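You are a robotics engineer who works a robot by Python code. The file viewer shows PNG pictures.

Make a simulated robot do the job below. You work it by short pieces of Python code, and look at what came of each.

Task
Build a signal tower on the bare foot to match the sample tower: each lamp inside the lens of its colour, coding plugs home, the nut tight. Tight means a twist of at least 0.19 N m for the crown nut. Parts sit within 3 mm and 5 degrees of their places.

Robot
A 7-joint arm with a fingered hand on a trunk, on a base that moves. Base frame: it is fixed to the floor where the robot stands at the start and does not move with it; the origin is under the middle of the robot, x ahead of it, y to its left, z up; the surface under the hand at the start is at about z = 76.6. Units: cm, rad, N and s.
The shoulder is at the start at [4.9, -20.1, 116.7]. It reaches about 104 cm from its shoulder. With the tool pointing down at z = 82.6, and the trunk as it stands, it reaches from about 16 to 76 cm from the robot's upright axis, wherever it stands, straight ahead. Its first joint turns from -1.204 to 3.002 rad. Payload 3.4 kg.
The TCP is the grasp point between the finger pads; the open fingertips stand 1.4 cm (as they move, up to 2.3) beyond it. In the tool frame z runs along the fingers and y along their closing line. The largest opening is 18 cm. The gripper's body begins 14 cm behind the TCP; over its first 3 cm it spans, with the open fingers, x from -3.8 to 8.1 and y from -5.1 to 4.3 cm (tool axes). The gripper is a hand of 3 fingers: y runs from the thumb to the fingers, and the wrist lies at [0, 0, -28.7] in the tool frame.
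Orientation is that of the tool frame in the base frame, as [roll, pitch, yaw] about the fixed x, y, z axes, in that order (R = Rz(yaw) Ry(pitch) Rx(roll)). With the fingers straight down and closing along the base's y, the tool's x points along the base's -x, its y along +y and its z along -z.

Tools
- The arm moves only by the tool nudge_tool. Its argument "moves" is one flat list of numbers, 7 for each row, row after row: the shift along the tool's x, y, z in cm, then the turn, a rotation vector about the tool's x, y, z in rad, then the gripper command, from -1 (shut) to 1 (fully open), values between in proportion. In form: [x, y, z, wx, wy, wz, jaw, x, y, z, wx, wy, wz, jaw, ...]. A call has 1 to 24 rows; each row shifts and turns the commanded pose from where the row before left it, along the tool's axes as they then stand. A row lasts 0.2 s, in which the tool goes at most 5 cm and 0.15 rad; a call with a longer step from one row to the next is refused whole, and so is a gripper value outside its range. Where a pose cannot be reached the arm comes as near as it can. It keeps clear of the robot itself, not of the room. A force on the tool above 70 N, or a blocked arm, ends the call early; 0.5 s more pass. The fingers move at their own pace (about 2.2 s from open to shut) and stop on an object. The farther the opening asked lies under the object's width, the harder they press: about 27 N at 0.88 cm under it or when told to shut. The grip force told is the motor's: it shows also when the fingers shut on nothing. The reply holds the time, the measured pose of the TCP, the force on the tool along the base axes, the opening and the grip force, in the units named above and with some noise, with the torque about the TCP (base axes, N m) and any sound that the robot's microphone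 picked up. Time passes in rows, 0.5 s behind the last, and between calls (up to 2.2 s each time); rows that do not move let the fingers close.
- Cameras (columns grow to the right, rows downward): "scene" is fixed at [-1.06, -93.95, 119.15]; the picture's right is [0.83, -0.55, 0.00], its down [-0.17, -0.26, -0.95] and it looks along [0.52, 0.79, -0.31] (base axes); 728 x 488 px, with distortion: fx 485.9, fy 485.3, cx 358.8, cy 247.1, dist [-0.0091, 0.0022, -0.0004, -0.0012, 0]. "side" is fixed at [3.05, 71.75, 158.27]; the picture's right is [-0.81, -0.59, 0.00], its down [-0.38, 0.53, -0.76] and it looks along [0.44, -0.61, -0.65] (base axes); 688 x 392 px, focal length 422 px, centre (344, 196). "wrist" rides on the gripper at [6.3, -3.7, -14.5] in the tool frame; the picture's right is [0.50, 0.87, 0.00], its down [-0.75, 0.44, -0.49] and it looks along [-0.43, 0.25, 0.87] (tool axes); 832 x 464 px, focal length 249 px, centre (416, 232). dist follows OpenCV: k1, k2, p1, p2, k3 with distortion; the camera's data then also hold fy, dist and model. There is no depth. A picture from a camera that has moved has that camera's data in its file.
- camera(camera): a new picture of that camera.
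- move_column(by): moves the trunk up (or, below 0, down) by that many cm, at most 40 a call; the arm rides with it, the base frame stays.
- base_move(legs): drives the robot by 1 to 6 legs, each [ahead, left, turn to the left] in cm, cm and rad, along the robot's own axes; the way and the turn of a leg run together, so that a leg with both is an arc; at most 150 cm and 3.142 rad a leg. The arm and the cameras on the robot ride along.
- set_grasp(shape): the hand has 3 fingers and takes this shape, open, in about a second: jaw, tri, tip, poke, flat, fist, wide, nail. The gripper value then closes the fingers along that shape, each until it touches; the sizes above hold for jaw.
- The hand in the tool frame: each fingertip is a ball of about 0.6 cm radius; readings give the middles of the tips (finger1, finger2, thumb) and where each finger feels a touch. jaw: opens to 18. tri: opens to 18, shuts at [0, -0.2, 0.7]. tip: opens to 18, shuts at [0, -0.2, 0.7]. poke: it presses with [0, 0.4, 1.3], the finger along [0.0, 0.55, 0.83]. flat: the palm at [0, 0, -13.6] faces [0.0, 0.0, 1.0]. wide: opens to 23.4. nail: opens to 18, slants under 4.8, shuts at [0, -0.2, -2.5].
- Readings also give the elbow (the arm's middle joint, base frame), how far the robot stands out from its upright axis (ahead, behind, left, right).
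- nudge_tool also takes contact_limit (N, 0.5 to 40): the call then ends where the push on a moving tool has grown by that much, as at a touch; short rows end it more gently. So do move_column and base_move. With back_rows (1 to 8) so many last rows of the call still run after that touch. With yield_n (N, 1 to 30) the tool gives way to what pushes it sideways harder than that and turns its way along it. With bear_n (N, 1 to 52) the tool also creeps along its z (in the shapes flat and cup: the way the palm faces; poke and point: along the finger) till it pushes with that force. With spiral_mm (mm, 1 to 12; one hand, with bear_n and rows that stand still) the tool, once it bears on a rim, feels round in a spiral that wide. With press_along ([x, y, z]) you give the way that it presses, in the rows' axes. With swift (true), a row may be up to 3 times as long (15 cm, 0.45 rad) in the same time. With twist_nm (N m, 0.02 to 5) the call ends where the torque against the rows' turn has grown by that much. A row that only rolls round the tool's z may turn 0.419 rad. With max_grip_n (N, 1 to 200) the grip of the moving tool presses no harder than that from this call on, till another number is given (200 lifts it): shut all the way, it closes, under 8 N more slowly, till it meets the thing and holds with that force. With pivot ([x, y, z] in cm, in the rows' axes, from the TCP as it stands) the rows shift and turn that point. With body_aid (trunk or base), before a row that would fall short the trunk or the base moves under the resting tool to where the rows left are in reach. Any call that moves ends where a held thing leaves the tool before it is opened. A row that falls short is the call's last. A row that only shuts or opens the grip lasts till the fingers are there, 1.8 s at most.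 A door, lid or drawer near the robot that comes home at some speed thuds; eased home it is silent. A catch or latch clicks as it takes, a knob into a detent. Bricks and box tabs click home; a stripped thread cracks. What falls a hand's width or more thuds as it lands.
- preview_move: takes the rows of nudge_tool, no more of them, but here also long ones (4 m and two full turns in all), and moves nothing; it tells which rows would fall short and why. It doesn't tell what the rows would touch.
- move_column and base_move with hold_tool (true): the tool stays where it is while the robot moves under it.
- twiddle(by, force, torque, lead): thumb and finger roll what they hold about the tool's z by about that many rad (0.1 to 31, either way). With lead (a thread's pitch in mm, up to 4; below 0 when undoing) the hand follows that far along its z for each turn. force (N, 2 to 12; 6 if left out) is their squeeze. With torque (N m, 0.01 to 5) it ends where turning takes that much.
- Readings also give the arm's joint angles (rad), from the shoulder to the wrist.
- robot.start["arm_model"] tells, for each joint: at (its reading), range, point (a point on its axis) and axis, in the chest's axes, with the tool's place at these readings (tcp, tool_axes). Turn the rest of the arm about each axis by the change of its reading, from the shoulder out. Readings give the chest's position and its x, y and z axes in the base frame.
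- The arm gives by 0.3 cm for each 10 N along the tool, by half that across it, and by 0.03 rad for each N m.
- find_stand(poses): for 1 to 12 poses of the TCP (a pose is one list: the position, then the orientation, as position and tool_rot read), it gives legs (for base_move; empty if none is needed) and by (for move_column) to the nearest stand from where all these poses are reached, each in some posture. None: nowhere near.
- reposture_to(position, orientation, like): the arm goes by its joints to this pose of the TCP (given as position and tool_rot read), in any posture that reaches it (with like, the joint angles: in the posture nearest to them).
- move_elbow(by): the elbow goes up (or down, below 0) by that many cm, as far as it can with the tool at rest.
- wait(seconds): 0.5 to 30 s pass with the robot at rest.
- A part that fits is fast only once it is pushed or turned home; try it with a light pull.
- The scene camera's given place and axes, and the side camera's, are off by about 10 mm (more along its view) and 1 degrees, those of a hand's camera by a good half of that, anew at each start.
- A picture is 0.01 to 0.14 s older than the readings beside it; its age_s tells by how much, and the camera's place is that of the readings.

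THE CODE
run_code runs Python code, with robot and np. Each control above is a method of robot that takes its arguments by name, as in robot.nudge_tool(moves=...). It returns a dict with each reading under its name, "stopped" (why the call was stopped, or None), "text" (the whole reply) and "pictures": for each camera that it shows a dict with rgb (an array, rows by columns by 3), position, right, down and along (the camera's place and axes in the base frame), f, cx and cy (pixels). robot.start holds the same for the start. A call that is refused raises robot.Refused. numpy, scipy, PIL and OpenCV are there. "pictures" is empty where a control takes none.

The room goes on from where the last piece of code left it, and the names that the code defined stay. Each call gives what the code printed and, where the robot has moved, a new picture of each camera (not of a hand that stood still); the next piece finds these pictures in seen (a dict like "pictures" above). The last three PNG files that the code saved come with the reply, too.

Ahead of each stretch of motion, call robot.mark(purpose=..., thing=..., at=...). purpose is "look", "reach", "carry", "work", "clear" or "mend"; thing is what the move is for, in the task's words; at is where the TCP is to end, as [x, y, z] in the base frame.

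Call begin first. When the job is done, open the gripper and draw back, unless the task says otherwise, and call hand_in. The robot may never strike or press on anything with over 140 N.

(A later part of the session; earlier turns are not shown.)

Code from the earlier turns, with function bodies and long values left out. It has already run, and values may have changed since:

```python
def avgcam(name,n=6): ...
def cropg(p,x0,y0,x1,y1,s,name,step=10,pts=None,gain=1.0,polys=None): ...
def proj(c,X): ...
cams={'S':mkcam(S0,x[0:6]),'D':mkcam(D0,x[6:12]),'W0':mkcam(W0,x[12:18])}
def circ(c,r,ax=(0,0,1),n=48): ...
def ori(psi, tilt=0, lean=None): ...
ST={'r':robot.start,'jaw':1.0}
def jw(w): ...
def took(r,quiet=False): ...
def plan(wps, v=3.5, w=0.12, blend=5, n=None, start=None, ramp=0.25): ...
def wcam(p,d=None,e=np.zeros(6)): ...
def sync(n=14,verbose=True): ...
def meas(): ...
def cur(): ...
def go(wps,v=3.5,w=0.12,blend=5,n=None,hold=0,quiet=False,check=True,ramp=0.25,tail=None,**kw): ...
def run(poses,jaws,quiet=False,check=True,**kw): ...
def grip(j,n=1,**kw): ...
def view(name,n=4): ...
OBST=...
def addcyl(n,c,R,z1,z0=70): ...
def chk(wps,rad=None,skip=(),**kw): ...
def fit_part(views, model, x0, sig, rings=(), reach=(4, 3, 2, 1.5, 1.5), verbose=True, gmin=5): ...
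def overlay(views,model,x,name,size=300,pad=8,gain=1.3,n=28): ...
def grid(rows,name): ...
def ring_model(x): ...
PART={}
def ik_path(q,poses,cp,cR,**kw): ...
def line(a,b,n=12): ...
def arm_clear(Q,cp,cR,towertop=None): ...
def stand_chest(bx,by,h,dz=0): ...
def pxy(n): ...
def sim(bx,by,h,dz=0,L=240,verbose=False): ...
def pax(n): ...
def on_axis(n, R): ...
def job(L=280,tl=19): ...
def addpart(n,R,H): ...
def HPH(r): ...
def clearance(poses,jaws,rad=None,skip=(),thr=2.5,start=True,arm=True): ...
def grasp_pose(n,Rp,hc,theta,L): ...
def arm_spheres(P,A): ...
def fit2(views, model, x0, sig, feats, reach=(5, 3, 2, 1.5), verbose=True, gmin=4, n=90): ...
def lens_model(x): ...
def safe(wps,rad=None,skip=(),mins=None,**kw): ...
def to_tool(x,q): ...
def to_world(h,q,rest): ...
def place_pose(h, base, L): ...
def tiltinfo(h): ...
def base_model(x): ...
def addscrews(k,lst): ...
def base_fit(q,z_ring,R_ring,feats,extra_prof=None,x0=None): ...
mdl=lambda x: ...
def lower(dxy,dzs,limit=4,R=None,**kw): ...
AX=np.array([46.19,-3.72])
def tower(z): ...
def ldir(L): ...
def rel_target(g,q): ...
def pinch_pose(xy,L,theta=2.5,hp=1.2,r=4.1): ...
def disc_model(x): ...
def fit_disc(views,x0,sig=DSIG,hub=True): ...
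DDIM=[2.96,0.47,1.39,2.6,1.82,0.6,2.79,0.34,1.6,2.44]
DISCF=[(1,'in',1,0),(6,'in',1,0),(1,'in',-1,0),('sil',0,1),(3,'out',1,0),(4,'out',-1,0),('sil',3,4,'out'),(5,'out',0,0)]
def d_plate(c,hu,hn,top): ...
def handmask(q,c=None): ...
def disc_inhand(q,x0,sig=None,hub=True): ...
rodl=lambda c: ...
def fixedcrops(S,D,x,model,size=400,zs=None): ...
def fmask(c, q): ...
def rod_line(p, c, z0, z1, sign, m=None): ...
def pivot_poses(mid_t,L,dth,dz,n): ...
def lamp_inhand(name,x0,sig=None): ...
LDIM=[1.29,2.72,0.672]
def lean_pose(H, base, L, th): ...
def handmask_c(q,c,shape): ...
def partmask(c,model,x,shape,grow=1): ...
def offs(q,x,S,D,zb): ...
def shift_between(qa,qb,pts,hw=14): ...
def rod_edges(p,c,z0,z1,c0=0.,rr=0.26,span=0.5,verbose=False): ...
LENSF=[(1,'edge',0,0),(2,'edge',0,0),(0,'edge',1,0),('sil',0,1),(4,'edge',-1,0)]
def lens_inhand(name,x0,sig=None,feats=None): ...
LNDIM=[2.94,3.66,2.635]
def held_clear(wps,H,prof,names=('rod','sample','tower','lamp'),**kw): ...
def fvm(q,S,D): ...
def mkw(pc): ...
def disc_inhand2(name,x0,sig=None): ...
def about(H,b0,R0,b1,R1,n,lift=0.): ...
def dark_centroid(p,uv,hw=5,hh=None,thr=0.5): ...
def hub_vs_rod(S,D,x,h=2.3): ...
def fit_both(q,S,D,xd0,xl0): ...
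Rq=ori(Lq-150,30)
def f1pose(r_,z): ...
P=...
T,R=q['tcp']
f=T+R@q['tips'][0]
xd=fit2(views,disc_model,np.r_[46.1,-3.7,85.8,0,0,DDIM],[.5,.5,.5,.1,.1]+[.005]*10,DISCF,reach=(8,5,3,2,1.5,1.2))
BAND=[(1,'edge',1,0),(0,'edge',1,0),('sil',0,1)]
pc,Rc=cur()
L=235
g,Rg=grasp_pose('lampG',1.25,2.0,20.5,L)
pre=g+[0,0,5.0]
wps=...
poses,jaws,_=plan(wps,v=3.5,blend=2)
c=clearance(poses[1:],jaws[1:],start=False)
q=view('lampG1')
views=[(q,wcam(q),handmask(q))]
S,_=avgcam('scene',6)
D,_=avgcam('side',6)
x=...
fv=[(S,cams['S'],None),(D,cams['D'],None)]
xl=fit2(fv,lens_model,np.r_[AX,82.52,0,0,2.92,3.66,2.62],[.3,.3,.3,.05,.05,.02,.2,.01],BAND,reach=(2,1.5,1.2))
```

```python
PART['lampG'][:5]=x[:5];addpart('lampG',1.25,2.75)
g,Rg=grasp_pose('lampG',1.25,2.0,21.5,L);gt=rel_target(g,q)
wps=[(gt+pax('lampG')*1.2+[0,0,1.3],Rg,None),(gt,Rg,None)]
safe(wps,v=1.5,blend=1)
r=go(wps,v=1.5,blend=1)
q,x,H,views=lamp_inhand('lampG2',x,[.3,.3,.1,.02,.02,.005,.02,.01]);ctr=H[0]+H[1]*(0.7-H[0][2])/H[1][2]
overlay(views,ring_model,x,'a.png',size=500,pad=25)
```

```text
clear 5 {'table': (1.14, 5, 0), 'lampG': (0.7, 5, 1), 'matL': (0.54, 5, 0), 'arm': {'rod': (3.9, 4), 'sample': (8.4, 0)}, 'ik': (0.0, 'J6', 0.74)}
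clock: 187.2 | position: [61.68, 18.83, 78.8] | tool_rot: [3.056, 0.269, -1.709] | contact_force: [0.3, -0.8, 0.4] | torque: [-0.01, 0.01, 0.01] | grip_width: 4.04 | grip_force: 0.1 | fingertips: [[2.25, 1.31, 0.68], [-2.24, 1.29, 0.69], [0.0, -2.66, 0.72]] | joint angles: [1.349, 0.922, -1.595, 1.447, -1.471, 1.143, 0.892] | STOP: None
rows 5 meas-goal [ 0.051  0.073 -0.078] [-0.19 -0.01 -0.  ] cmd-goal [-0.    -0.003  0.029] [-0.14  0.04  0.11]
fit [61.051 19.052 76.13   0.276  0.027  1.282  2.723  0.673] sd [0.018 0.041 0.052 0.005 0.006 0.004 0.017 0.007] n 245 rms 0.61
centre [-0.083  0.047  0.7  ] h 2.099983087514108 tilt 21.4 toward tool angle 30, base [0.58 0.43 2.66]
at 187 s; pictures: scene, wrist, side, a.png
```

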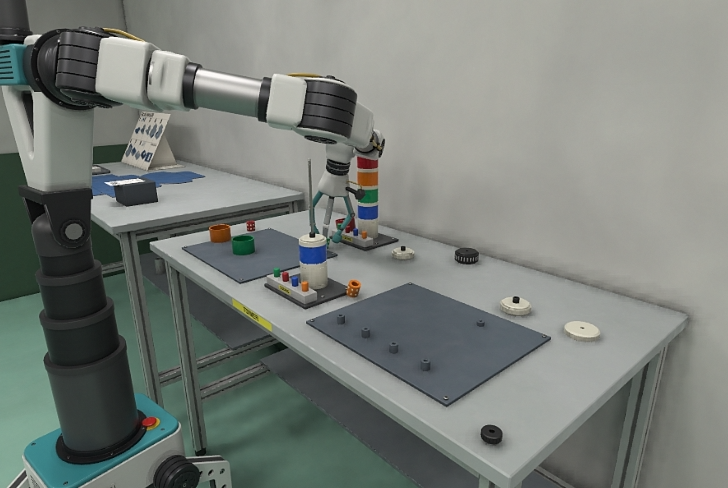

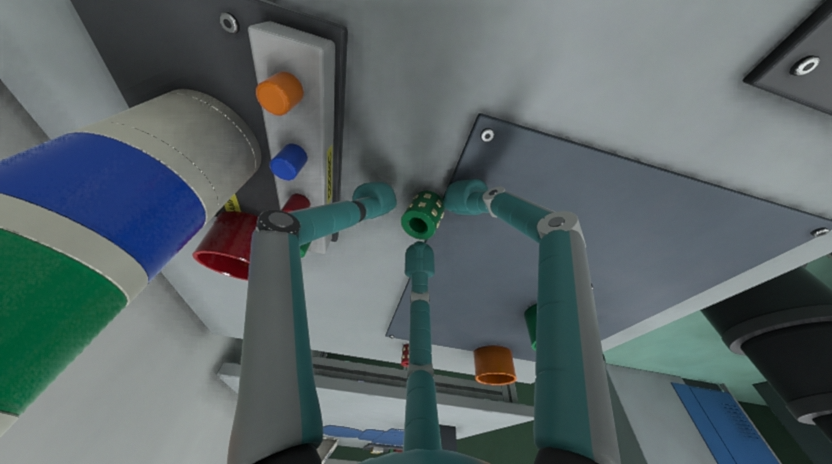

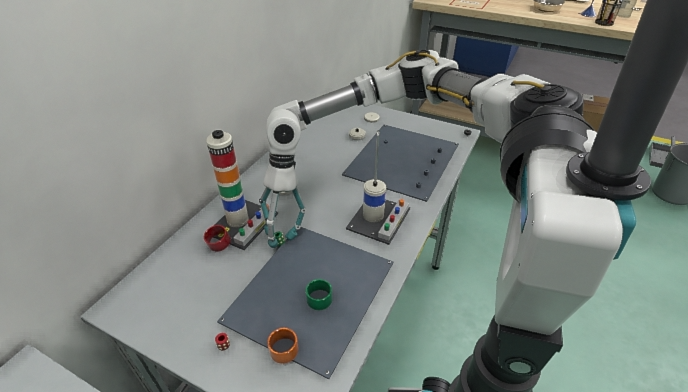

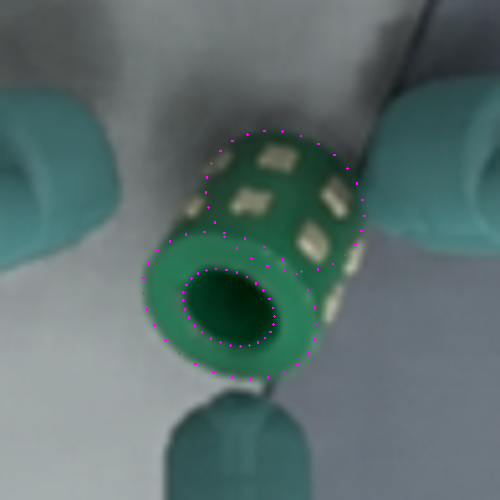

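```python
pc,Rc=cur();d=-pax('lampG')*0.12
r=run([(pc+d,Rc)]*3,[ST['jaw'],ST['jaw'],-1],check=False,max_grip_n=5)
q,x,H,views=lamp_inhand('lampG3',np.r_[x[:5],LDIM])
overlay(views,ring_model,x,'a.png',size=400,pad=25)
OBST.pop('lampG',None)
pc,Rc=cur();Lp=255
p1,R1=lean_pose(H,[*AX,105.6],Lp,18.5)
wps=[(pc+[0,0,7],None,None),(p1+[3.5,6,2.5],R1,None),(p1+[0,0,1.5],R1,None),(p1,R1,None)]
chk(wps,rad=1.8,v=3.8,blend=3);held_clear(wps,H,[(1.29,0),(0.67,0),(1.29,2.7)],v=3.8,blend=3)
```

```text
clock: 188.9 | position: [61.68, 18.78, 78.85] | tool_rot: [3.056, 0.269, -1.709] | contact_force: [0.6, 0.3, -0.5] | mean force: [0.18, -0.27, 0.48] | torque: [0.03, 0.0, -0.01] | grip_width: 2.52 | grip_force: 4.5 | fingertips: [[1.64, 0.8, 0.74], [-1.54, 0.79, 0.68], [-0.1, -1.72, 0.64]] | touch: [[1.28, 0.68, 0.74], [-1.13, 0.55, 0.66], [0.01, -1.33, 0.57]] | joint angles: [1.346, 0.923, -1.595, 1.447, -1.473, 1.14, 0.888] | STOP: None
rows 3 meas-goal [0.084 0.028 0.059] [-0.06 -0.05 -0.11] cmd-goal [-0.015 -0.017  0.009] [ 0.09 -0.03 -0.02]
fit [61.173 19.187 76.285  0.226 -0.013  1.29   2.73   0.679] sd [0.021 0.049 0.061 0.007 0.006 0.005 0.019 0.007] n 159 rms 0.6
centre [-0.192  0.06   0.7  ] h 1.9972876341008747 tilt 18.0 toward tool angle 27, base [0.36 0.34 2.6 ]
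clear 17 {'rod': (2.39, 17, 0), 'table': (1.24, 0, 0), 'matL': (0.64, 0, 0), 'arm': {'rod': (4.0, 0), 'sample': (9.0, 0)}, 'ik': (0.0, 'J6', 0.32)}
held {'rod': (1.22, 17), 'sample': (10.51, 1), 'tower': (15.13, 9)}
at 189 s; pictures: scene, wrist, side, a.png
```

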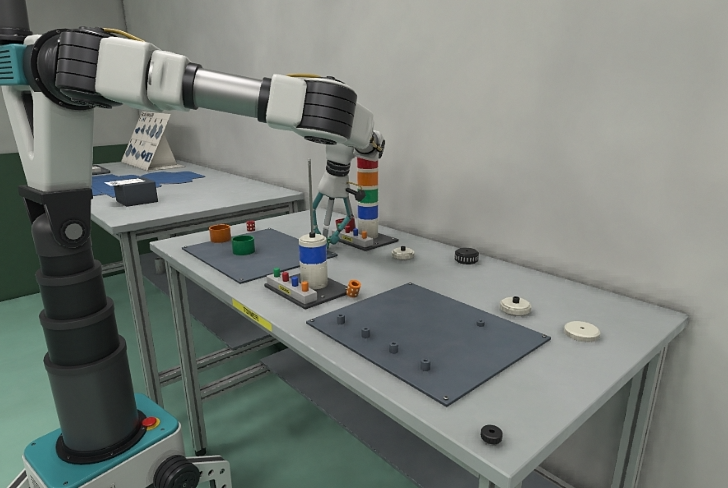

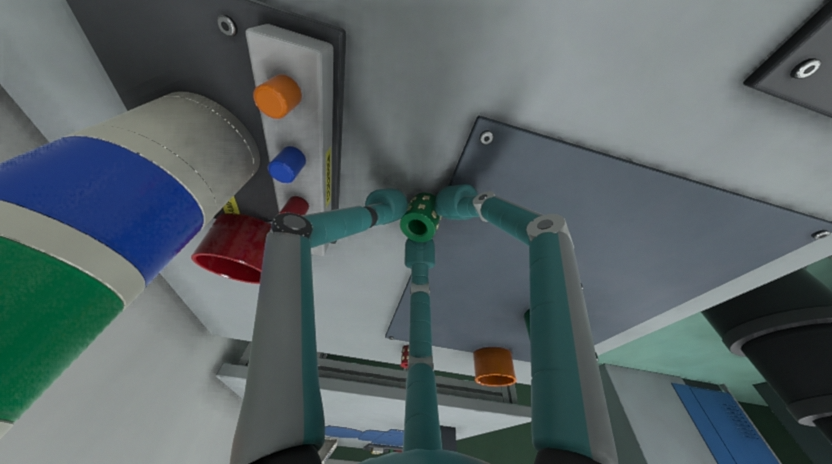

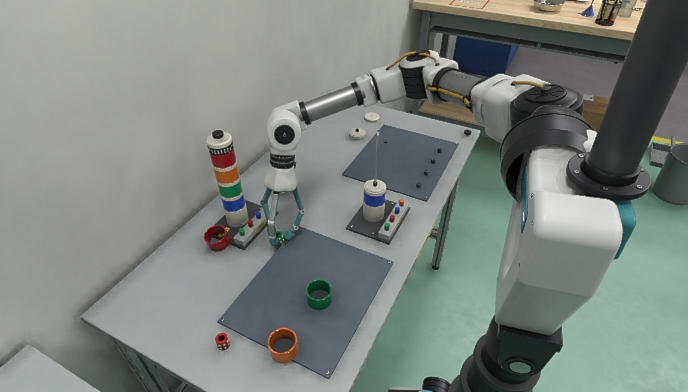

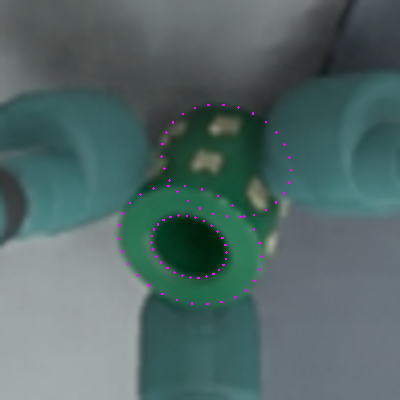

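```python
robot.mark(purpose='carry',thing='green lamp',at=[float(v) for v in p1-[0,0,18]])
r=go(wps,v=3.8,blend=3)
q,x,H,views=lamp_inhand('lampG4',to_world(H,{'tcp':meas()},LDIM))
S,_=avgcam('scene',4);D,_=avgcam('side',4)
o,n,w=rod_edges(q,wcam(q),91,99);print('rod off %.3f w %.2f'%(o,w),n.round(2),'lamp-rod %.3f'%((x[:3]-np.r_[AX,0])@n-o))
grid([overlay(views,ring_model,x,None,size=400,pad=25)+fixedcrops(S,D,x,ring_model)],'a.png')
```

```text
clock: 192.8 | position: [46.29, -4.11, 108.26] | tool_rot: [-2.996, 0.287, -1.29] | contact_force: [-0.6, 0.6, -0.1] | torque: [0.01, 0.0, 0.01] | grip_width: 2.44 | grip_force: 4.7 | fingertips: [[1.64, 0.8, 0.74], [-1.54, 0.79, 0.68], [0.02, -1.76, 0.7]] | touch: [[1.23, 0.62, 0.8], [-1.16, 0.59, 0.66], [-0.05, -1.34, 0.55]] | joint angles: [1.696, 1.707, -1.276, 2.005, -1.21, 1.665, 0.412] | STOP: None
rows 17 meas-goal [0.04  0.007 0.045] [-0.08  0.18 -0.09] cmd-goal [-0.017  0.024 -0.025] [-0.02 -0.08  0.04]
fit [ 46.24   -3.747 105.742   0.007  -0.022   1.289   2.731   0.682] sd [0.021 0.045 0.061 0.006 0.007 0.005 0.019 0.007] n 162 rms 0.52
centre [-0.127  0.048  0.7  ] h 1.8830845078889675 tilt 17.3 toward tool angle 28, base [0.36 0.31 2.5 ]
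rod off -0.063 w 0.53 [0.9  0.43 0.  ] lamp-rod 0.096
at 193 s; pictures: scene, wrist, side, a.png
```

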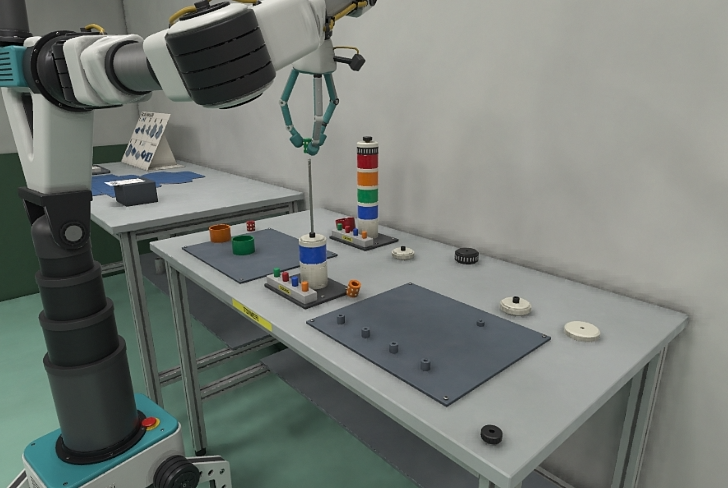

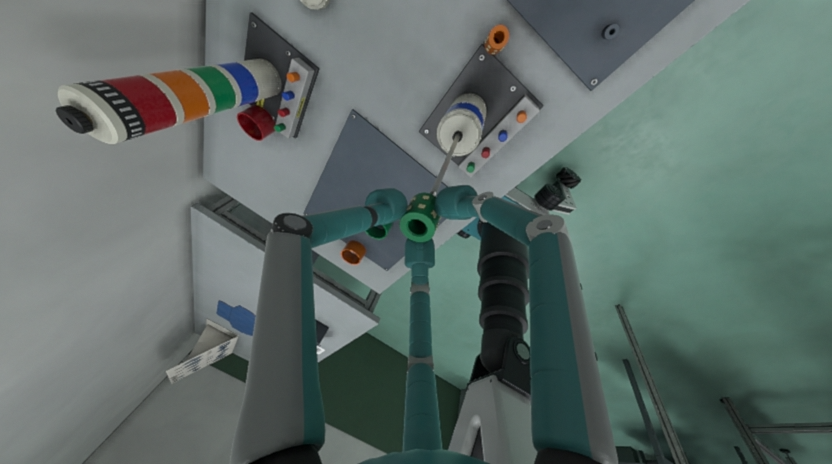

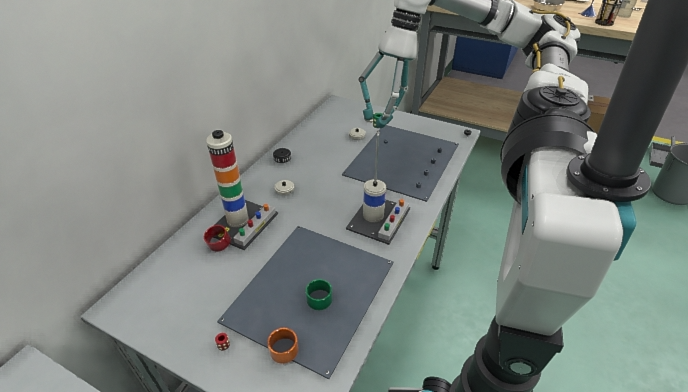

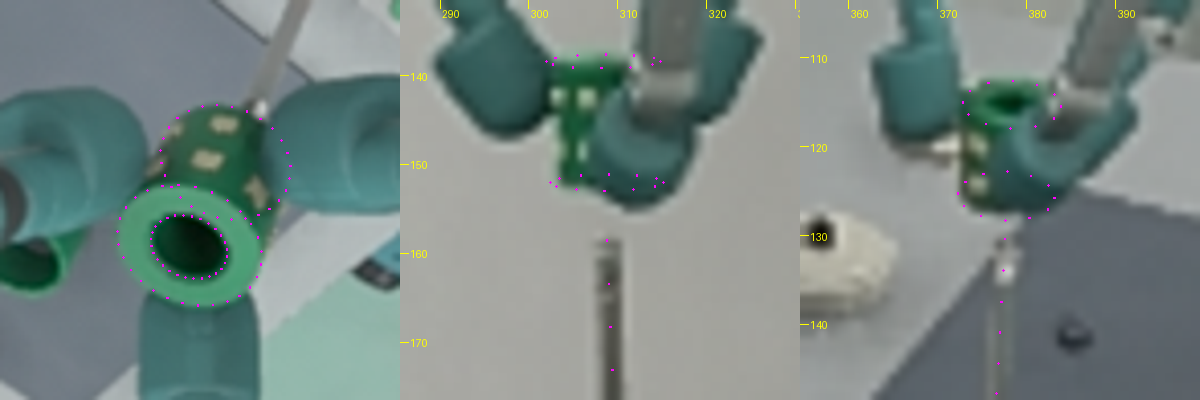

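```python
pc,Rc=cur();b0=pc+Rc@H[0];xy=b0[:2]+[-0.14,0.08];print(b0)
p4,R4=lean_pose(H,[*xy,b0[2]-(105.7-89.3)],Lp,18.8)
wps=[(p4,R4,None)]
pe,_=lean_pose(H,[*AX,87.58],Lp,18.8)
safe(wps+[(pe,R4,None)],rad=1.8,v=2.0,blend=1,skip=('hub',))
r=lower(np.array([-0.14,0.08]),[0.5,1.0,1.5,2.0],limit=3)
if not r['stopped']:
    r=go(wps,v=2.0,blend=1)
q,x,H,views=lamp_inhand('lampG5',to_world(H,{'tcp':meas()},LDIM))
S,_=avgcam('scene',8);D,_=avgcam('side',8)
o,n,w=rod_edges(q,wcam(q),93,97);print('rod off %.3f w %.2f'%(o,w),n.round(2),'lamp-rod %.3f'%((x[:3]-np.r_[AX,0])@n-o))
def tcrop(p,c,z,hw=17,s=12,gain=1.25,polys=None):
    cu=proj(c,[*AX,z]).round().astype(int);return cropg(p,cu[0]-hw,cu[1]-hw,cu[0]+hw,cu[1]+hw,s,None,gain=gain,polys=polys)
def rings(c,model,x,n=16):
    b,a,pr=model(x);return [proj(c,circ(b+h*a,r_,a,n)) for r_,h in pr[:3]]
grid([overlay(views,ring_model,x,None,size=480,pad=25)+[tcrop(S,cams['S'],89.5,14,17,polys=rings(cams['S'],ring_model,x)),tcrop(D,cams['D'],89.5,14,17,polys=rings(cams['D'],ring_model,x))]],'a.png')
```

```text
[ 46.194  -3.727 105.673]
clear 13 {'rod': (0.67, 13, 20), 'tower': (0.7, 13, 0), 'arm': {'rod': (11.7, 12), 'sample': (40.6, 12)}, 'ik': (0.0, 'J6', 0.35)}
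clock: 194.1 | position: [46.06, -4.12, 106.21] | tool_rot: [-2.996, 0.285, -1.29] | contact_force: [-0.5, -0.6, -0.1] | torque: [0.01, 0.01, -0.03] | grip_width: 2.44 | grip_force: 5.1 | fingertips: [[1.64, 0.8, 0.74], [-1.54, 0.79, 0.68], [0.02, -1.76, 0.7]] | touch: [[1.19, 0.64, 0.82], [-1.23, 0.65, 0.68], [0.04, -1.32, 0.52]] | joint angles: [1.653, 1.731, -1.274, 2.028, -1.218, 1.621, 0.396] | STOP: None
rows 4 meas-goal [-0.034 -0.108  0.019] [-0.17  0.23 -0.13] cmd-goal [ 0.021 -0.013  0.021] [-0.02  0.02 -0.02]
clock: 196.6 | position: [46.0, -4.11, 91.65] | tool_rot: [-2.983, 0.288, -1.287] | contact_force: [0.2, 0.6, 0.2] | torque: [0.0, 0.04, -0.02] | grip_width: 2.51 | grip_force: 5.0 | fingertips: [[1.57, 0.82, 0.6], [-1.54, 0.79, 0.68], [0.04, -1.82, 0.69]] | touch: [[1.22, 0.73, 0.85], [-1.16, 0.55, 0.62], [0.0, -1.3, 0.61]] | joint angles: [1.487, 1.803, -1.546, 2.091, -1.37, 1.223, 0.278] | STOP: None
rows 10 meas-goal [-0.071 -0.089 -0.14 ] [-0.    0.09 -0.05] cmd-goal [-0.018  0.007 -0.004] [ 0.02 -0.06 -0.08]
fit [46.018 -3.801 89.246  0.02  -0.02   1.287  2.731  0.696] sd [0.02  0.048 0.062 0.005 0.007 0.005 0.019 0.007] n 156 rms 0.62
centre [-0.055 -0.017  0.7  ] h 1.7600702340213041 tilt 18.0 toward tool angle 33, base [0.4  0.27 2.37]
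rod off -0.179 w 0.56 [0.92 0.39 0.  ] lamp-rod -0.011
at 197 s; pictures: scene, wrist, side, a.png
```

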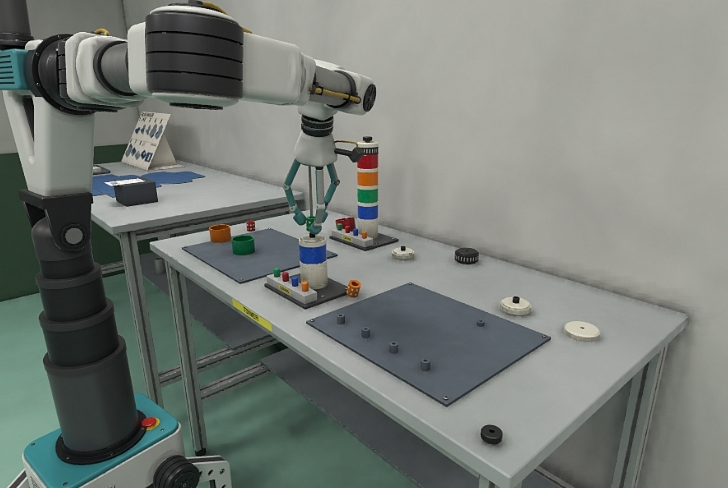

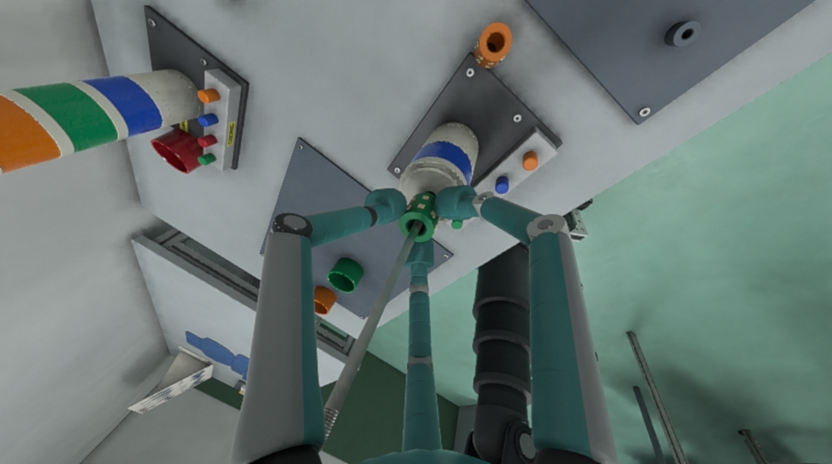

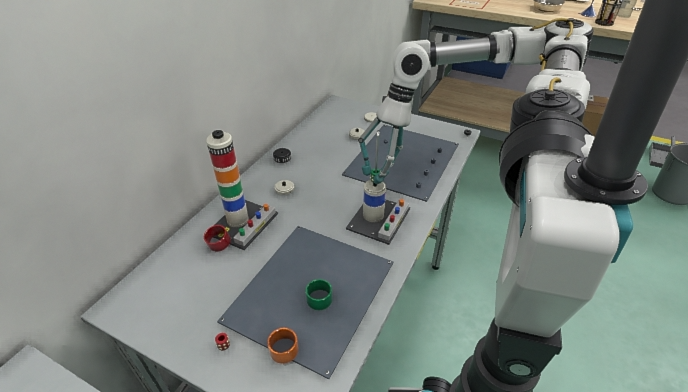

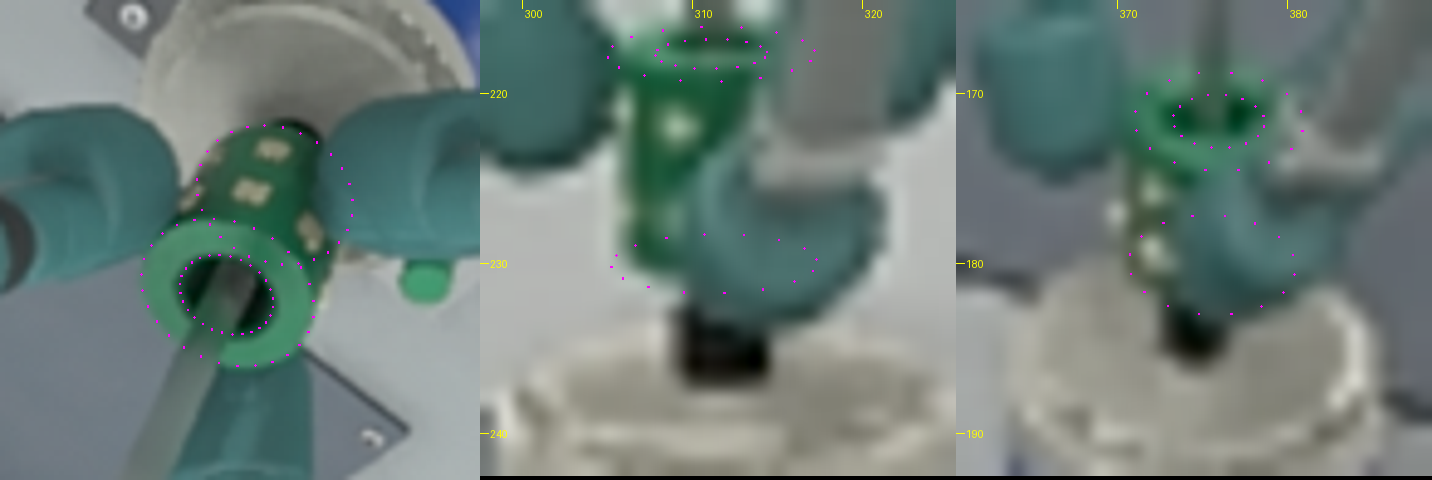

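```python
xprev=x.copy();z0=cur()[0][2]
r=lower(np.array([0.0,0.1]),[0.3,0.5,0.7,0.9,1.1,1.3,1.5,1.7,1.9,2.05],limit=3)
print('down',z0-cur()[0][2])
q,x,H,views=lamp_inhand('lampG6',to_world(H,{'tcp':meas()},LDIM))
S,_=avgcam('scene',8);D,_=avgcam('side',8)
o,n,w=rod_edges(q,wcam(q),92,96);print('rod off %.3f w %.2f'%(o,w),n.round(2),'lamp-rod %.3f'%((x[:3]-np.r_[AX,0])@n-o),'tilt change',x[3:5]-xprev[3:5])
grid([overlay(views,ring_model,x,None,size=480,pad=25)+[tcrop(S,cams['S'],89,14,17),tcrop(D,cams['D'],89,14,17)]],'a.png')
```

```text
clock: 199.3 | position: [46.0, -3.92, 90.12] | tool_rot: [-2.984, 0.284, -1.286] | contact_force: [-1.4, 0.2, 1.5] | torque: [-0.02, 0.0, -0.02] | grip_width: 2.44 | grip_force: 5.1 | fingertips: [[1.65, 0.85, 0.74], [-1.54, 0.79, 0.68], [0.04, -1.82, 0.69]] | touch: [[1.24, 0.64, 0.81], [-1.15, 0.45, 0.57], [0.03, -1.33, 0.57]] | joint angles: [1.461, 1.796, -1.569, 2.089, -1.389, 1.178, 0.274] | heard: snap | stopped in row 10: the force on the tool changed by as much as was asked; the commanded pose now lies on the row's line, as far along as the tool got | STOP: stopped in row 10: the force on the tool changed by as much as was asked; the commanded pose now lies on the row's line, as far along as the tool got
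rows 10 meas-goal [-0.052 -0.006  0.384] [-0.26  0.14  0.1 ] cmd-goal [ 0.006 -0.03   0.284] [0.   0.09 0.03]
down 1.7662367609204352
fit [46.083 -3.595 87.716 -0.007 -0.011  1.288  2.716  0.691] sd [0.021 0.045 0.062 0.006 0.007 0.005 0.018 0.007] n 160 rms 0.65
centre [-0.084 -0.045  0.7  ] h 1.771025933946799 tilt 17.8 toward tool angle 28, base [0.4  0.21 2.39]
rod off -0.086 w 0.56 [0.92 0.4  0.  ] lamp-rod 0.038 tilt change [-0.027  0.009]
at 199 s; pictures: scene, wrist, side, a.png
```

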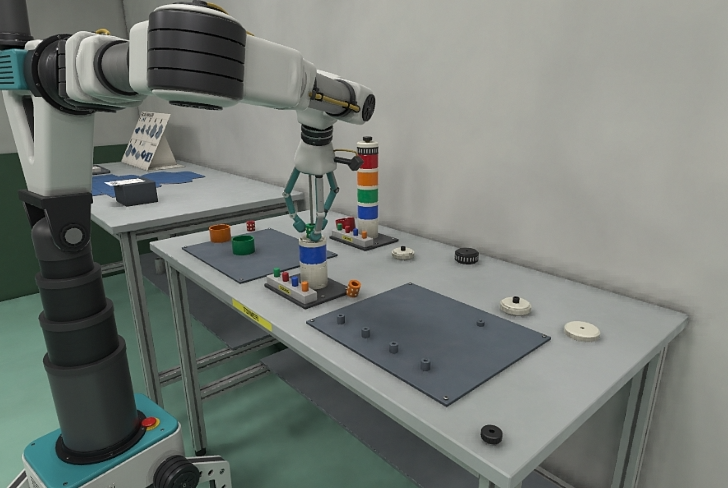

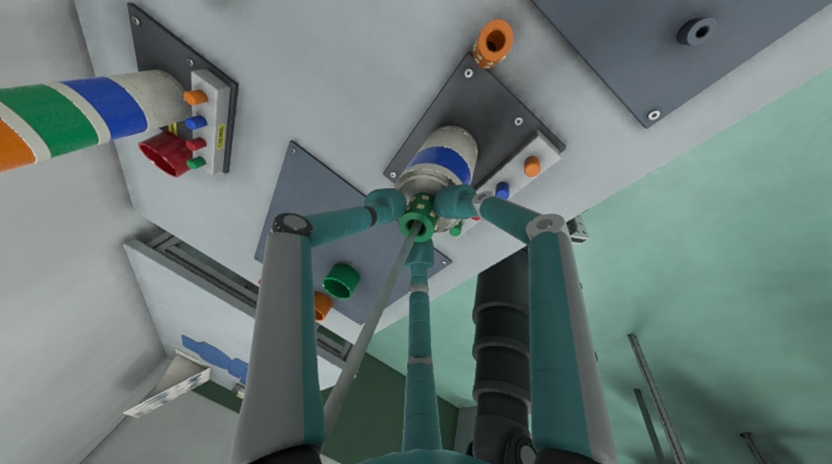

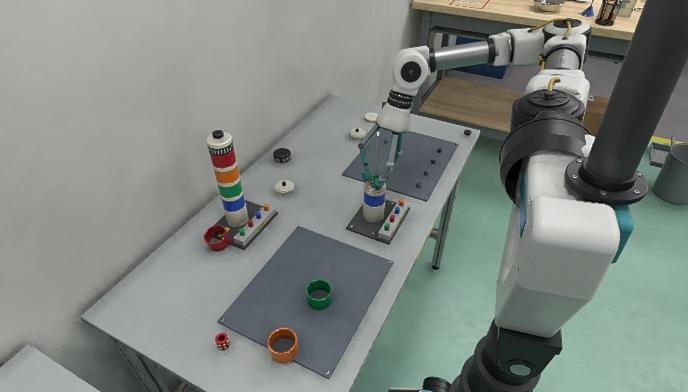

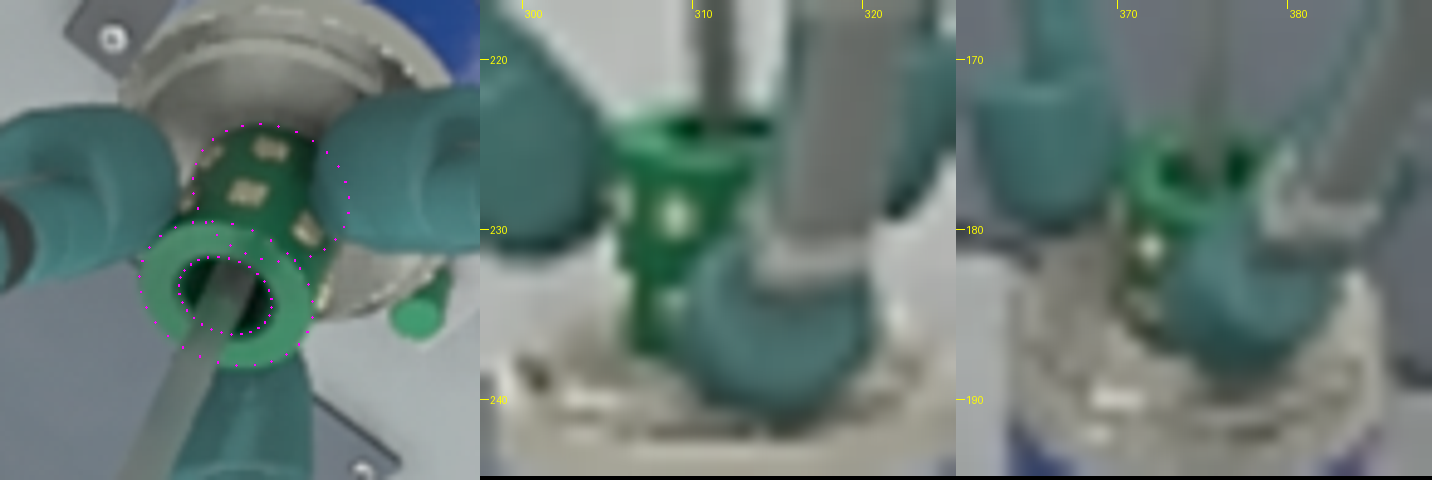

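```python
OBST.pop('hub',None);addcyl('lamp',AX,1.27,90.3)
PART['lensG'][2:5]=[76.55,0,0];addpart('lensG',2.93,3.7)
pc,Rc=cur();j0=ST['jaw'];ST['jaw']=jw(3.5)
for L in (225,240,255):
    g,Rg=grasp_pose('lensG',2.93,2.6,20.5,L);pre=g+[0,0,4.5]
    wA=[(pc+ldir(255)*0.3+[0,0,2.8],None,None),(pc+ldir(255)*0.8+[0,0,18.5],None,None),(pre+[0.5,-6,9],Rg,jw(7.6)),(pre,Rg,jw(7.6))]
    wB=[(pc+ldir(255)*0.3+[0,0,2.8],None,None),(pc+ldir(245)*6+[0,0,3.5],None,None),([36.5,-6,93.5],None,None),(pre+[-1,-7,4],Rg,jw(7.6)),(pre,Rg,jw(7.6))]
    print(L)
    for w_ in (wA,wB): chk(w_+[(g,None,None)],v=3.8,blend=2.5)
ST['jaw']=j0
```

```text
225
clear 22 {'rod': (0.54, 0, 20), 'table': (1.03, 22, 0), 'lensG': (0.79, 22, 0), 'tower': (0.43, 0, 0), 'matL': (0.43, 22, 0), 'lamp': (0.4, 2, 2), 'arm': {'rod': (1.1, 21), 'sample': (28.1, 21)}, 'ik': (0.0, 'J4', 0.11)}
clear 19 {'rod': (0.54, 0, 20), 'table': (1.03, 19, 0), 'lensG': (0.79, 19, 0), 'tower': (0.43, 0, 0), 'matL': (0.43, 19, 0), 'lamp': (0.37, 2, 2), 'arm': {'rod': (1.4, 18), 'sample': (28.1, 18)}, 'ik': (0.0, 'J4', 0.02)}
240
clear 22 {'rod': (0.54, 0, 20), 'table': (1.03, 22, 0), 'lensG': (0.79, 22, 0), 'tower': (0.43, 0, 0), 'matL': (0.43, 22, 0), 'lamp': (0.4, 2, 2), 'arm': {'rod': (1.0, 21), 'sample': (25.6, 21)}, 'ik': (0.0, 'J4', 0.16)}
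clear 19 {'rod': (0.54, 0, 20), 'table': (1.03, 19, 0), 'lensG': (0.79, 19, 0), 'tower': (0.43, 0, 0), 'matL': (0.43, 19, 0), 'lamp': (0.37, 2, 2), 'arm': {'rod': (1.4, 18), 'sample': (25.6, 18)}, 'ik': (0.0, 'J4', 0.07)}
255
clear 22 {'rod': (0.54, 0, 20), 'table': (1.03, 22, 0), 'lensG': (0.79, 22, 0), 'tower': (0.43, 0, 0), 'matL': (0.43, 22, 0), 'lamp': (0.4, 2, 2), 'arm': {'rod': (0.6, 21), 'sample': (22.9, 21)}, 'ik': (0.0, 'J4', 0.22)}
clear 19 {'rod': (0.54, 0, 20), 'table': (1.03, 19, 0), 'lensG': (0.79, 19, 0), 'tower': (0.43, 0, 0), 'matL': (0.43, 19, 0), 'lamp': (0.37, 2, 2), 'arm': {'rod': (1.1, 18), 'sample': (22.9, 18)}, 'ik': (0.0, 'J4', 0.11)}
at 199 s; pictures: none, as the robot has not moved
```

```python
L=240;g,Rg=grasp_pose('lensG',2.93,2.6,20.5,L);pre=g+[0,-1,11]
def mkw(pc): return [(pc+ldir(255)*0.3+[0,0,2.8],None,None),(pc+ldir(245)*6+[0,0,3.5],None,None),([37.5,-6,94],None,None),(pre+[-1,-8,2],Rg,jw(7.6)),(pre,Rg,jw(7.6))]
pc,Rc=cur();j0=ST['jaw'];ST['jaw']=jw(3.5);c=safe(mkw(pc),v=3.8,blend=2.5,mins={'arm':3});ST['jaw']=j0
```

```text
clear 17 {'rod': (0.54, 0, 20), 'tower': (0.43, 0, 0), 'lamp': (0.37, 2, 2), 'arm': {'rod': (8.2, 16), 'sample': (28.6, 16)}, 'ik': (0.0, 'J4', 0.07)}
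at 199 s; pictures: none, as the robot has not moved
```

```python
def mkw(pc): return [(pc+ldir(255)*0.3+[0,0,2.8],None,None),(pc+ldir(245)*6+[0,0,3.5],None,None),([38.5,-7,94],None,None),([39,2,94],None,jw(4.5)),(pre+[-0.5,-8,2],Rg,jw(7.6)),(pre,Rg,jw(7.6))]
pc,Rc=cur();j0=ST['jaw'];ST['jaw']=jw(3.5);c=safe(mkw(pc),v=3.6,blend=2.5,mins={'arm':3})
poses,jaws,_=plan(mkw(pc),v=3.6,blend=2.5);c2=clearance(poses[3:],jaws[3:],start=False);print(c2);ST['jaw']=j0
assert c2.get('rod',(9,))[0]>0.8
robot.mark(purpose='clear',thing='green lamp',at=[float(v) for v in pc+ldir(245)*6+[0,0,3.5]])
r=grip(jw(3.5));pc,Rc=cur()
robot.mark(purpose='reach',thing='green lens',at=[float(v) for v in g])
r=go(mkw(pc),v=3.6,blend=2.5)
print(r['elbow'])
chk([(g+[0,0,4],None,None),(g,None,None)],v=2)
```

```text
clear 17 {'rod': (0.54, 0, 20), 'tower': (0.43, 0, 0), 'lamp': (0.37, 2, 2), 'arm': {'rod': (8.2, 16), 'sample': (28.6, 16)}, 'ik': (0.0, 'J4', 0.1)}
{'rod': (0.63, 3, 12)}
Traceback (most recent call last):
  File "code146", line 5, in <module>
    assert c2.get('rod',(9,))[0]>0.8
           ^^^^^^^^^^^^^^^^^^^^^^^^^
AssertionError
at 199 s; pictures: none, as the robot has not moved
```

```python
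def mkw(pc): return [(pc+ldir(255)*0.3+[0,0,2.8],None,None),(pc+ldir(245)*6.5+[0,0,3.5],None,None),([37.3,-7.5,94],None,None),([38,2,94],None,jw(4.0)),(pre+[-0.5,-8,2],Rg,jw(7.6)),(pre,Rg,jw(7.6))]
pc,Rc=cur();j0=ST['jaw'];ST['jaw']=jw(3.5);c=safe(mkw(pc),v=3.6,blend=2.5,mins={'arm':3})
poses,jaws,_=plan(mkw(pc),v=3.6,blend=2.5);c2=clearance(poses[3:],jaws[3:],start=False);print(c2);ST['jaw']=j0
assert c2.get('rod',(9,))[0]>0.8
robot.mark(purpose='clear',thing='green lamp',at=[float(v) for v in pc+ldir(245)*6+[0,0,3.5]])
r=grip(jw(3.5));pc,Rc=cur()
robot.mark(purpose='reach',thing='green lens',at=[float(v) for v in g])
r=go(mkw(pc),v=3.6,blend=2.5)
print(r['elbow'])
chk([(g+[0,0,4],None,None),(g,None,None)],v=2)
```

```text
clear 18 {'rod': (0.54, 0, 20), 'tower': (0.43, 0, 0), 'lamp': (0.37, 2, 2), 'arm': {'rod': (8.2, 17), 'sample': (28.6, 17)}, 'ik': (0.0, 'J4', 0.09)}
{'rod': (1.77, 4, 12)}
clock: 200.7 | position: [45.99, -3.91, 90.07] | tool_rot: [-2.986, 0.284, -1.286] | contact_force: [0.5, 0.4, -0.7] | mean force: [0.11, 0.02, 0.61] | torque: [-0.01, -0.03, 0.01] | grip_width: 3.49 | grip_force: 0.1 | fingertips: [[2.0, 1.14, 0.65], [-2.0, 1.15, 0.69], [-0.01, -2.33, 0.7]] | joint angles: [1.459, 1.798, -1.571, 2.091, -1.389, 1.176, 0.274] | STOP: None
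rows 1 meas-goal [-0.068  0.034  0.051] [-0.29  0.16  0.1 ] cmd-goal [ 0.011  0.009 -0.004] [ 0.03 -0.02 -0.  ]
clock: 204.7 | position: [41.26, 26.19, 90.89] | tool_rot: [-2.955, 0.307, -1.536] | contact_force: [0.0, -0.3, 0.1] | torque: [0.0, 0.02, 0.01] | grip_width: 7.57 | grip_force: 0.0 | fingertips: [[3.82, 2.24, 0.68], [-3.81, 2.18, 0.65], [-0.05, -4.36, 0.68]] | joint angles: [1.478, 0.939, -1.461, 2.314, -1.857, 1.339, 1.684] | STOP: None
rows 18 meas-goal [-0.128  0.045  0.079] [-0.06 -0.1   0.31] cmd-goal [ 0.014  0.013 -0.009] [-0.02  0.02  0.02]
[42.96, -16.98, 117.5]
clear 8 {'table': (1.03, 8, 0), 'lensG': (0.79, 8, 0), 'matL': (0.43, 8, 0), 'arm': {'rod': (1.1, 7), 'sample': (25.5, 7)}, 'ik': (0.0, 'J4', 0.21)}
at 205 s; pictures: scene, wrist, side
```

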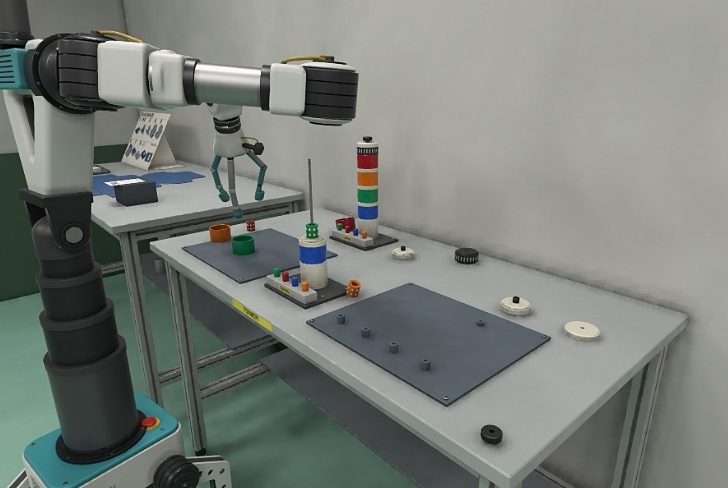

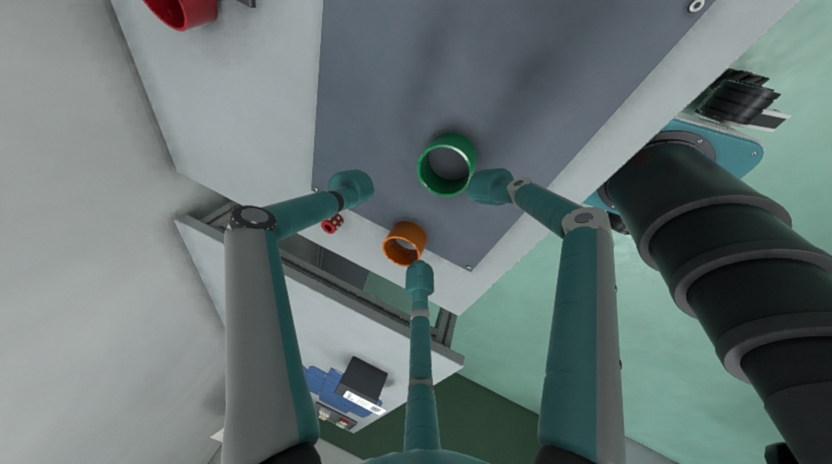

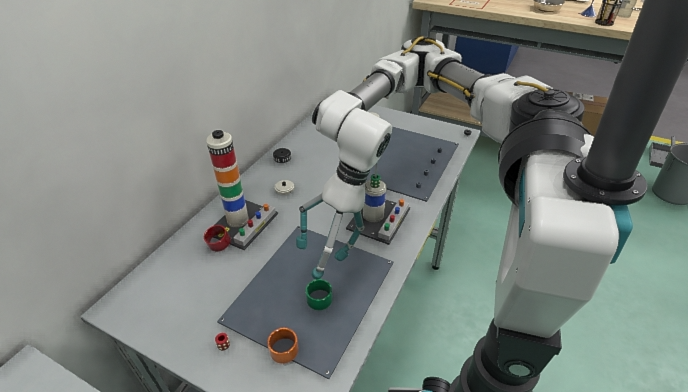

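```python
r=took(robot.move_elbow(by=8));sync();print(r['elbow'])
q=view('lensG1');views=[(q,wcam(q),handmask(q))]
x=fit2(views,lens_model,np.r_[PART['lensG'][:2],76.6,0,0,LNDIM],[.4,.4,.08,.01,.01,.01,.03,.01],LENSF)
xo=fit2(views,lens_model,np.r_[PART['lensO'][:2],76.6,0,0,LNDIM],[.4,.4,.08,.03,.03,.01,.03,.01],LENSF)
grid([overlay(views,lens_model,x,None,size=450,pad=12,n=30)+overlay(views,lens_model,xo,None,size=450,pad=12,n=30)],'a.png')
chk([(g+[0,0,4],None,None),(g,None,None)],v=2)
```

```text
clock: 206.2 | position: [41.29, 26.3, 90.84] | tool_rot: [-2.955, 0.308, -1.537] | contact_force: [-0.4, -0.3, 0.9] | torque: [0.01, 0.01, 0.01] | grip_width: 7.57 | grip_force: 0.1 | fingertips: [[3.82, 2.24, 0.68], [-3.81, 2.18, 0.65], [-0.05, -4.36, 0.68]] | joint angles: [1.834, 0.901, -1.883, 2.306, -1.812, 1.098, 1.763] | STOP: None
sync: cmd-meas [ 0.112 -0.142 -0.038] [-0.019  0.118 -0.24 ] rms 0.89 tips [[3.8, 2.21, 0.68], [-3.78, 2.2, 0.69], [0.0, -4.39, 0.69]]
[43.18, -16.11, 126.31]
fit [41.35  27.599 76.615 -0.     0.003  2.931  3.626  2.652] sd [0.011 0.028 0.057 0.003 0.004 0.007 0.025 0.007] n 280 rms 0.75
fit [39.718 42.036 76.564  0.006 -0.006  2.929  3.649  2.642] sd [0.02  0.069 0.065 0.006 0.005 0.009 0.023 0.009] n 268 rms 0.65
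clear 8 {'table': (1.03, 8, 0), 'lensG': (0.79, 8, 0), 'matL': (0.43, 8, 0), 'arm': {'rod': (5.8, 7), 'sample': (25.9, 7)}, 'ik': (0.0, 'J4', 0.21)}
at 206 s; pictures: scene, wrist, side, a.png
```

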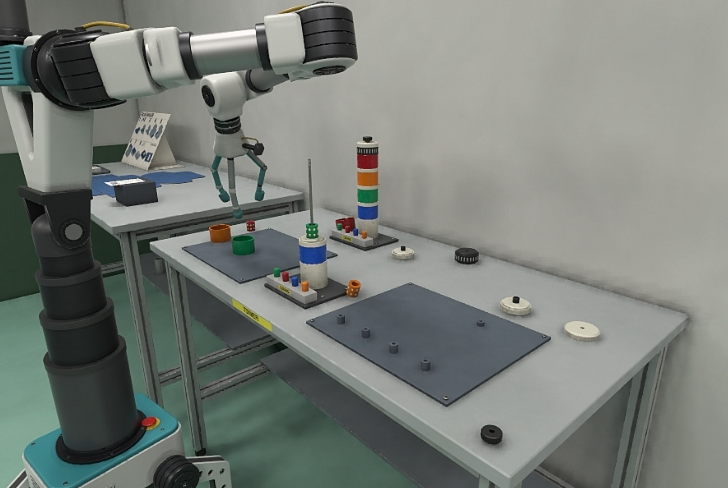

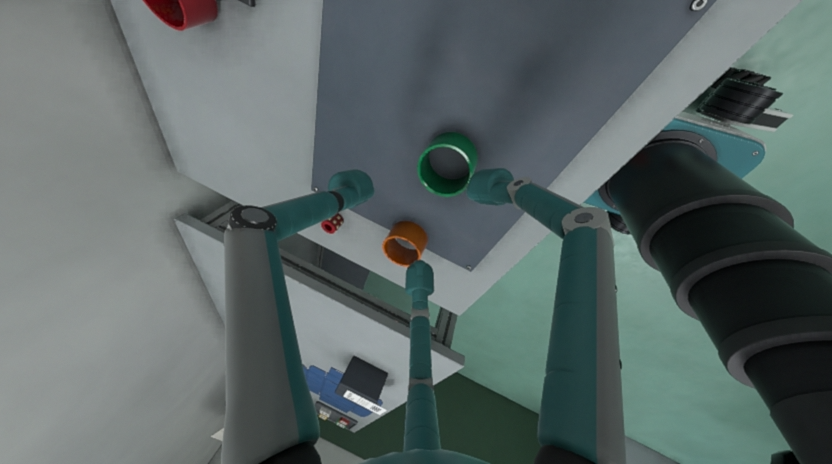

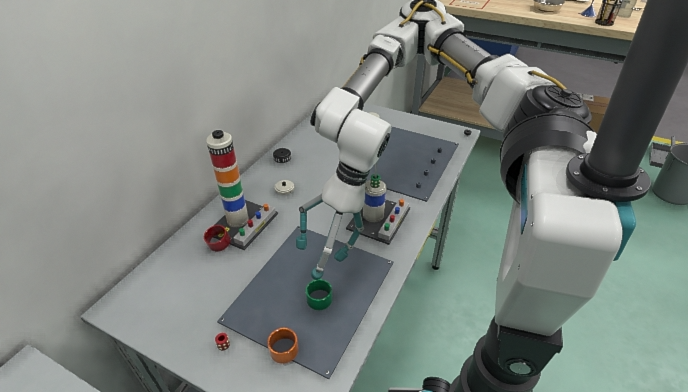

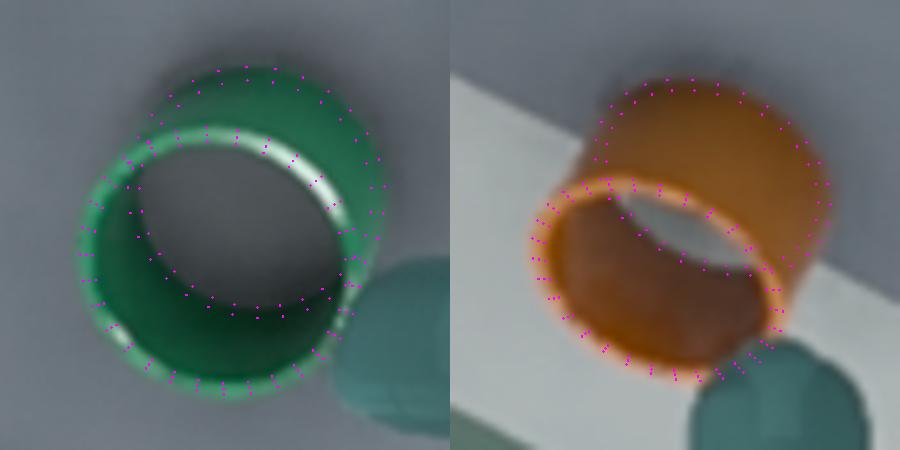

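```python
PART['lensG'][:5]=[x[0],x[1],76.58,0,0];addpart('lensG',2.93,3.7);PART['lensO'][:5]=[xo[0],xo[1],76.56,0,0];addpart('lensO',2.93,3.7)
g,Rg=grasp_pose('lensG',2.93,2.6,20.5,L);gt=rel_target(g,q);gt[2]=g[2]
wps=[(gt+[0,0,5],Rg,None),(gt,Rg,None)]
safe(wps,v=2.2,blend=1.5,mins={'arm':3})
r=go(wps,v=2.2,blend=1.5);print(r['elbow'])
q,x,H,views,ctr=lens_inhand('lensG2',np.r_[x[:5],LNDIM],[.3,.3,.1,.01,.01,.01,.03,.01])
overlay(views,lens_model,x,'a.png',size=500,pad=15,n=40)
```

```text
clear 7 {'table': (1.06, 7, 0), 'lensG': (0.65, 7, 1), 'matL': (0.46, 7, 0), 'arm': {'rod': (5.8, 6), 'sample': (26.0, 6)}, 'ik': (0.0, 'J4', 0.21)}
clock: 208.2 | position: [41.24, 27.18, 80.0] | tool_rot: [-2.955, 0.308, -1.535] | contact_force: [0.5, 0.2, -0.4] | torque: [0.01, -0.02, 0.01] | grip_width: 7.57 | grip_force: 0.1 | fingertips: [[3.82, 2.24, 0.68], [-3.81, 2.18, 0.65], [-0.05, -4.36, 0.68]] | joint angles: [1.618, 0.817, -1.97, 2.22, -2.101, 0.998, 1.861] | STOP: None
rows 7 meas-goal [-0.072  0.035  0.159] [-0.   -0.1   0.37] cmd-goal [-0.004 -0.     0.002] [ 0.04 -0.05  0.01]
[44.82, -13.07, 120.2]
fit [41.306 27.59  76.715 -0.002  0.002  2.941  3.624  2.646] sd [0.007 0.03  0.041 0.002 0.002 0.007 0.017 0.007] n 306 rms 0.66
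centre [-0.212  0.055  0.7  ] h 2.683937209407867 tilt 20.6 toward tool angle 30, base [0.61 0.52 3.21]
at 208 s; pictures: scene, wrist, side, a.png
```

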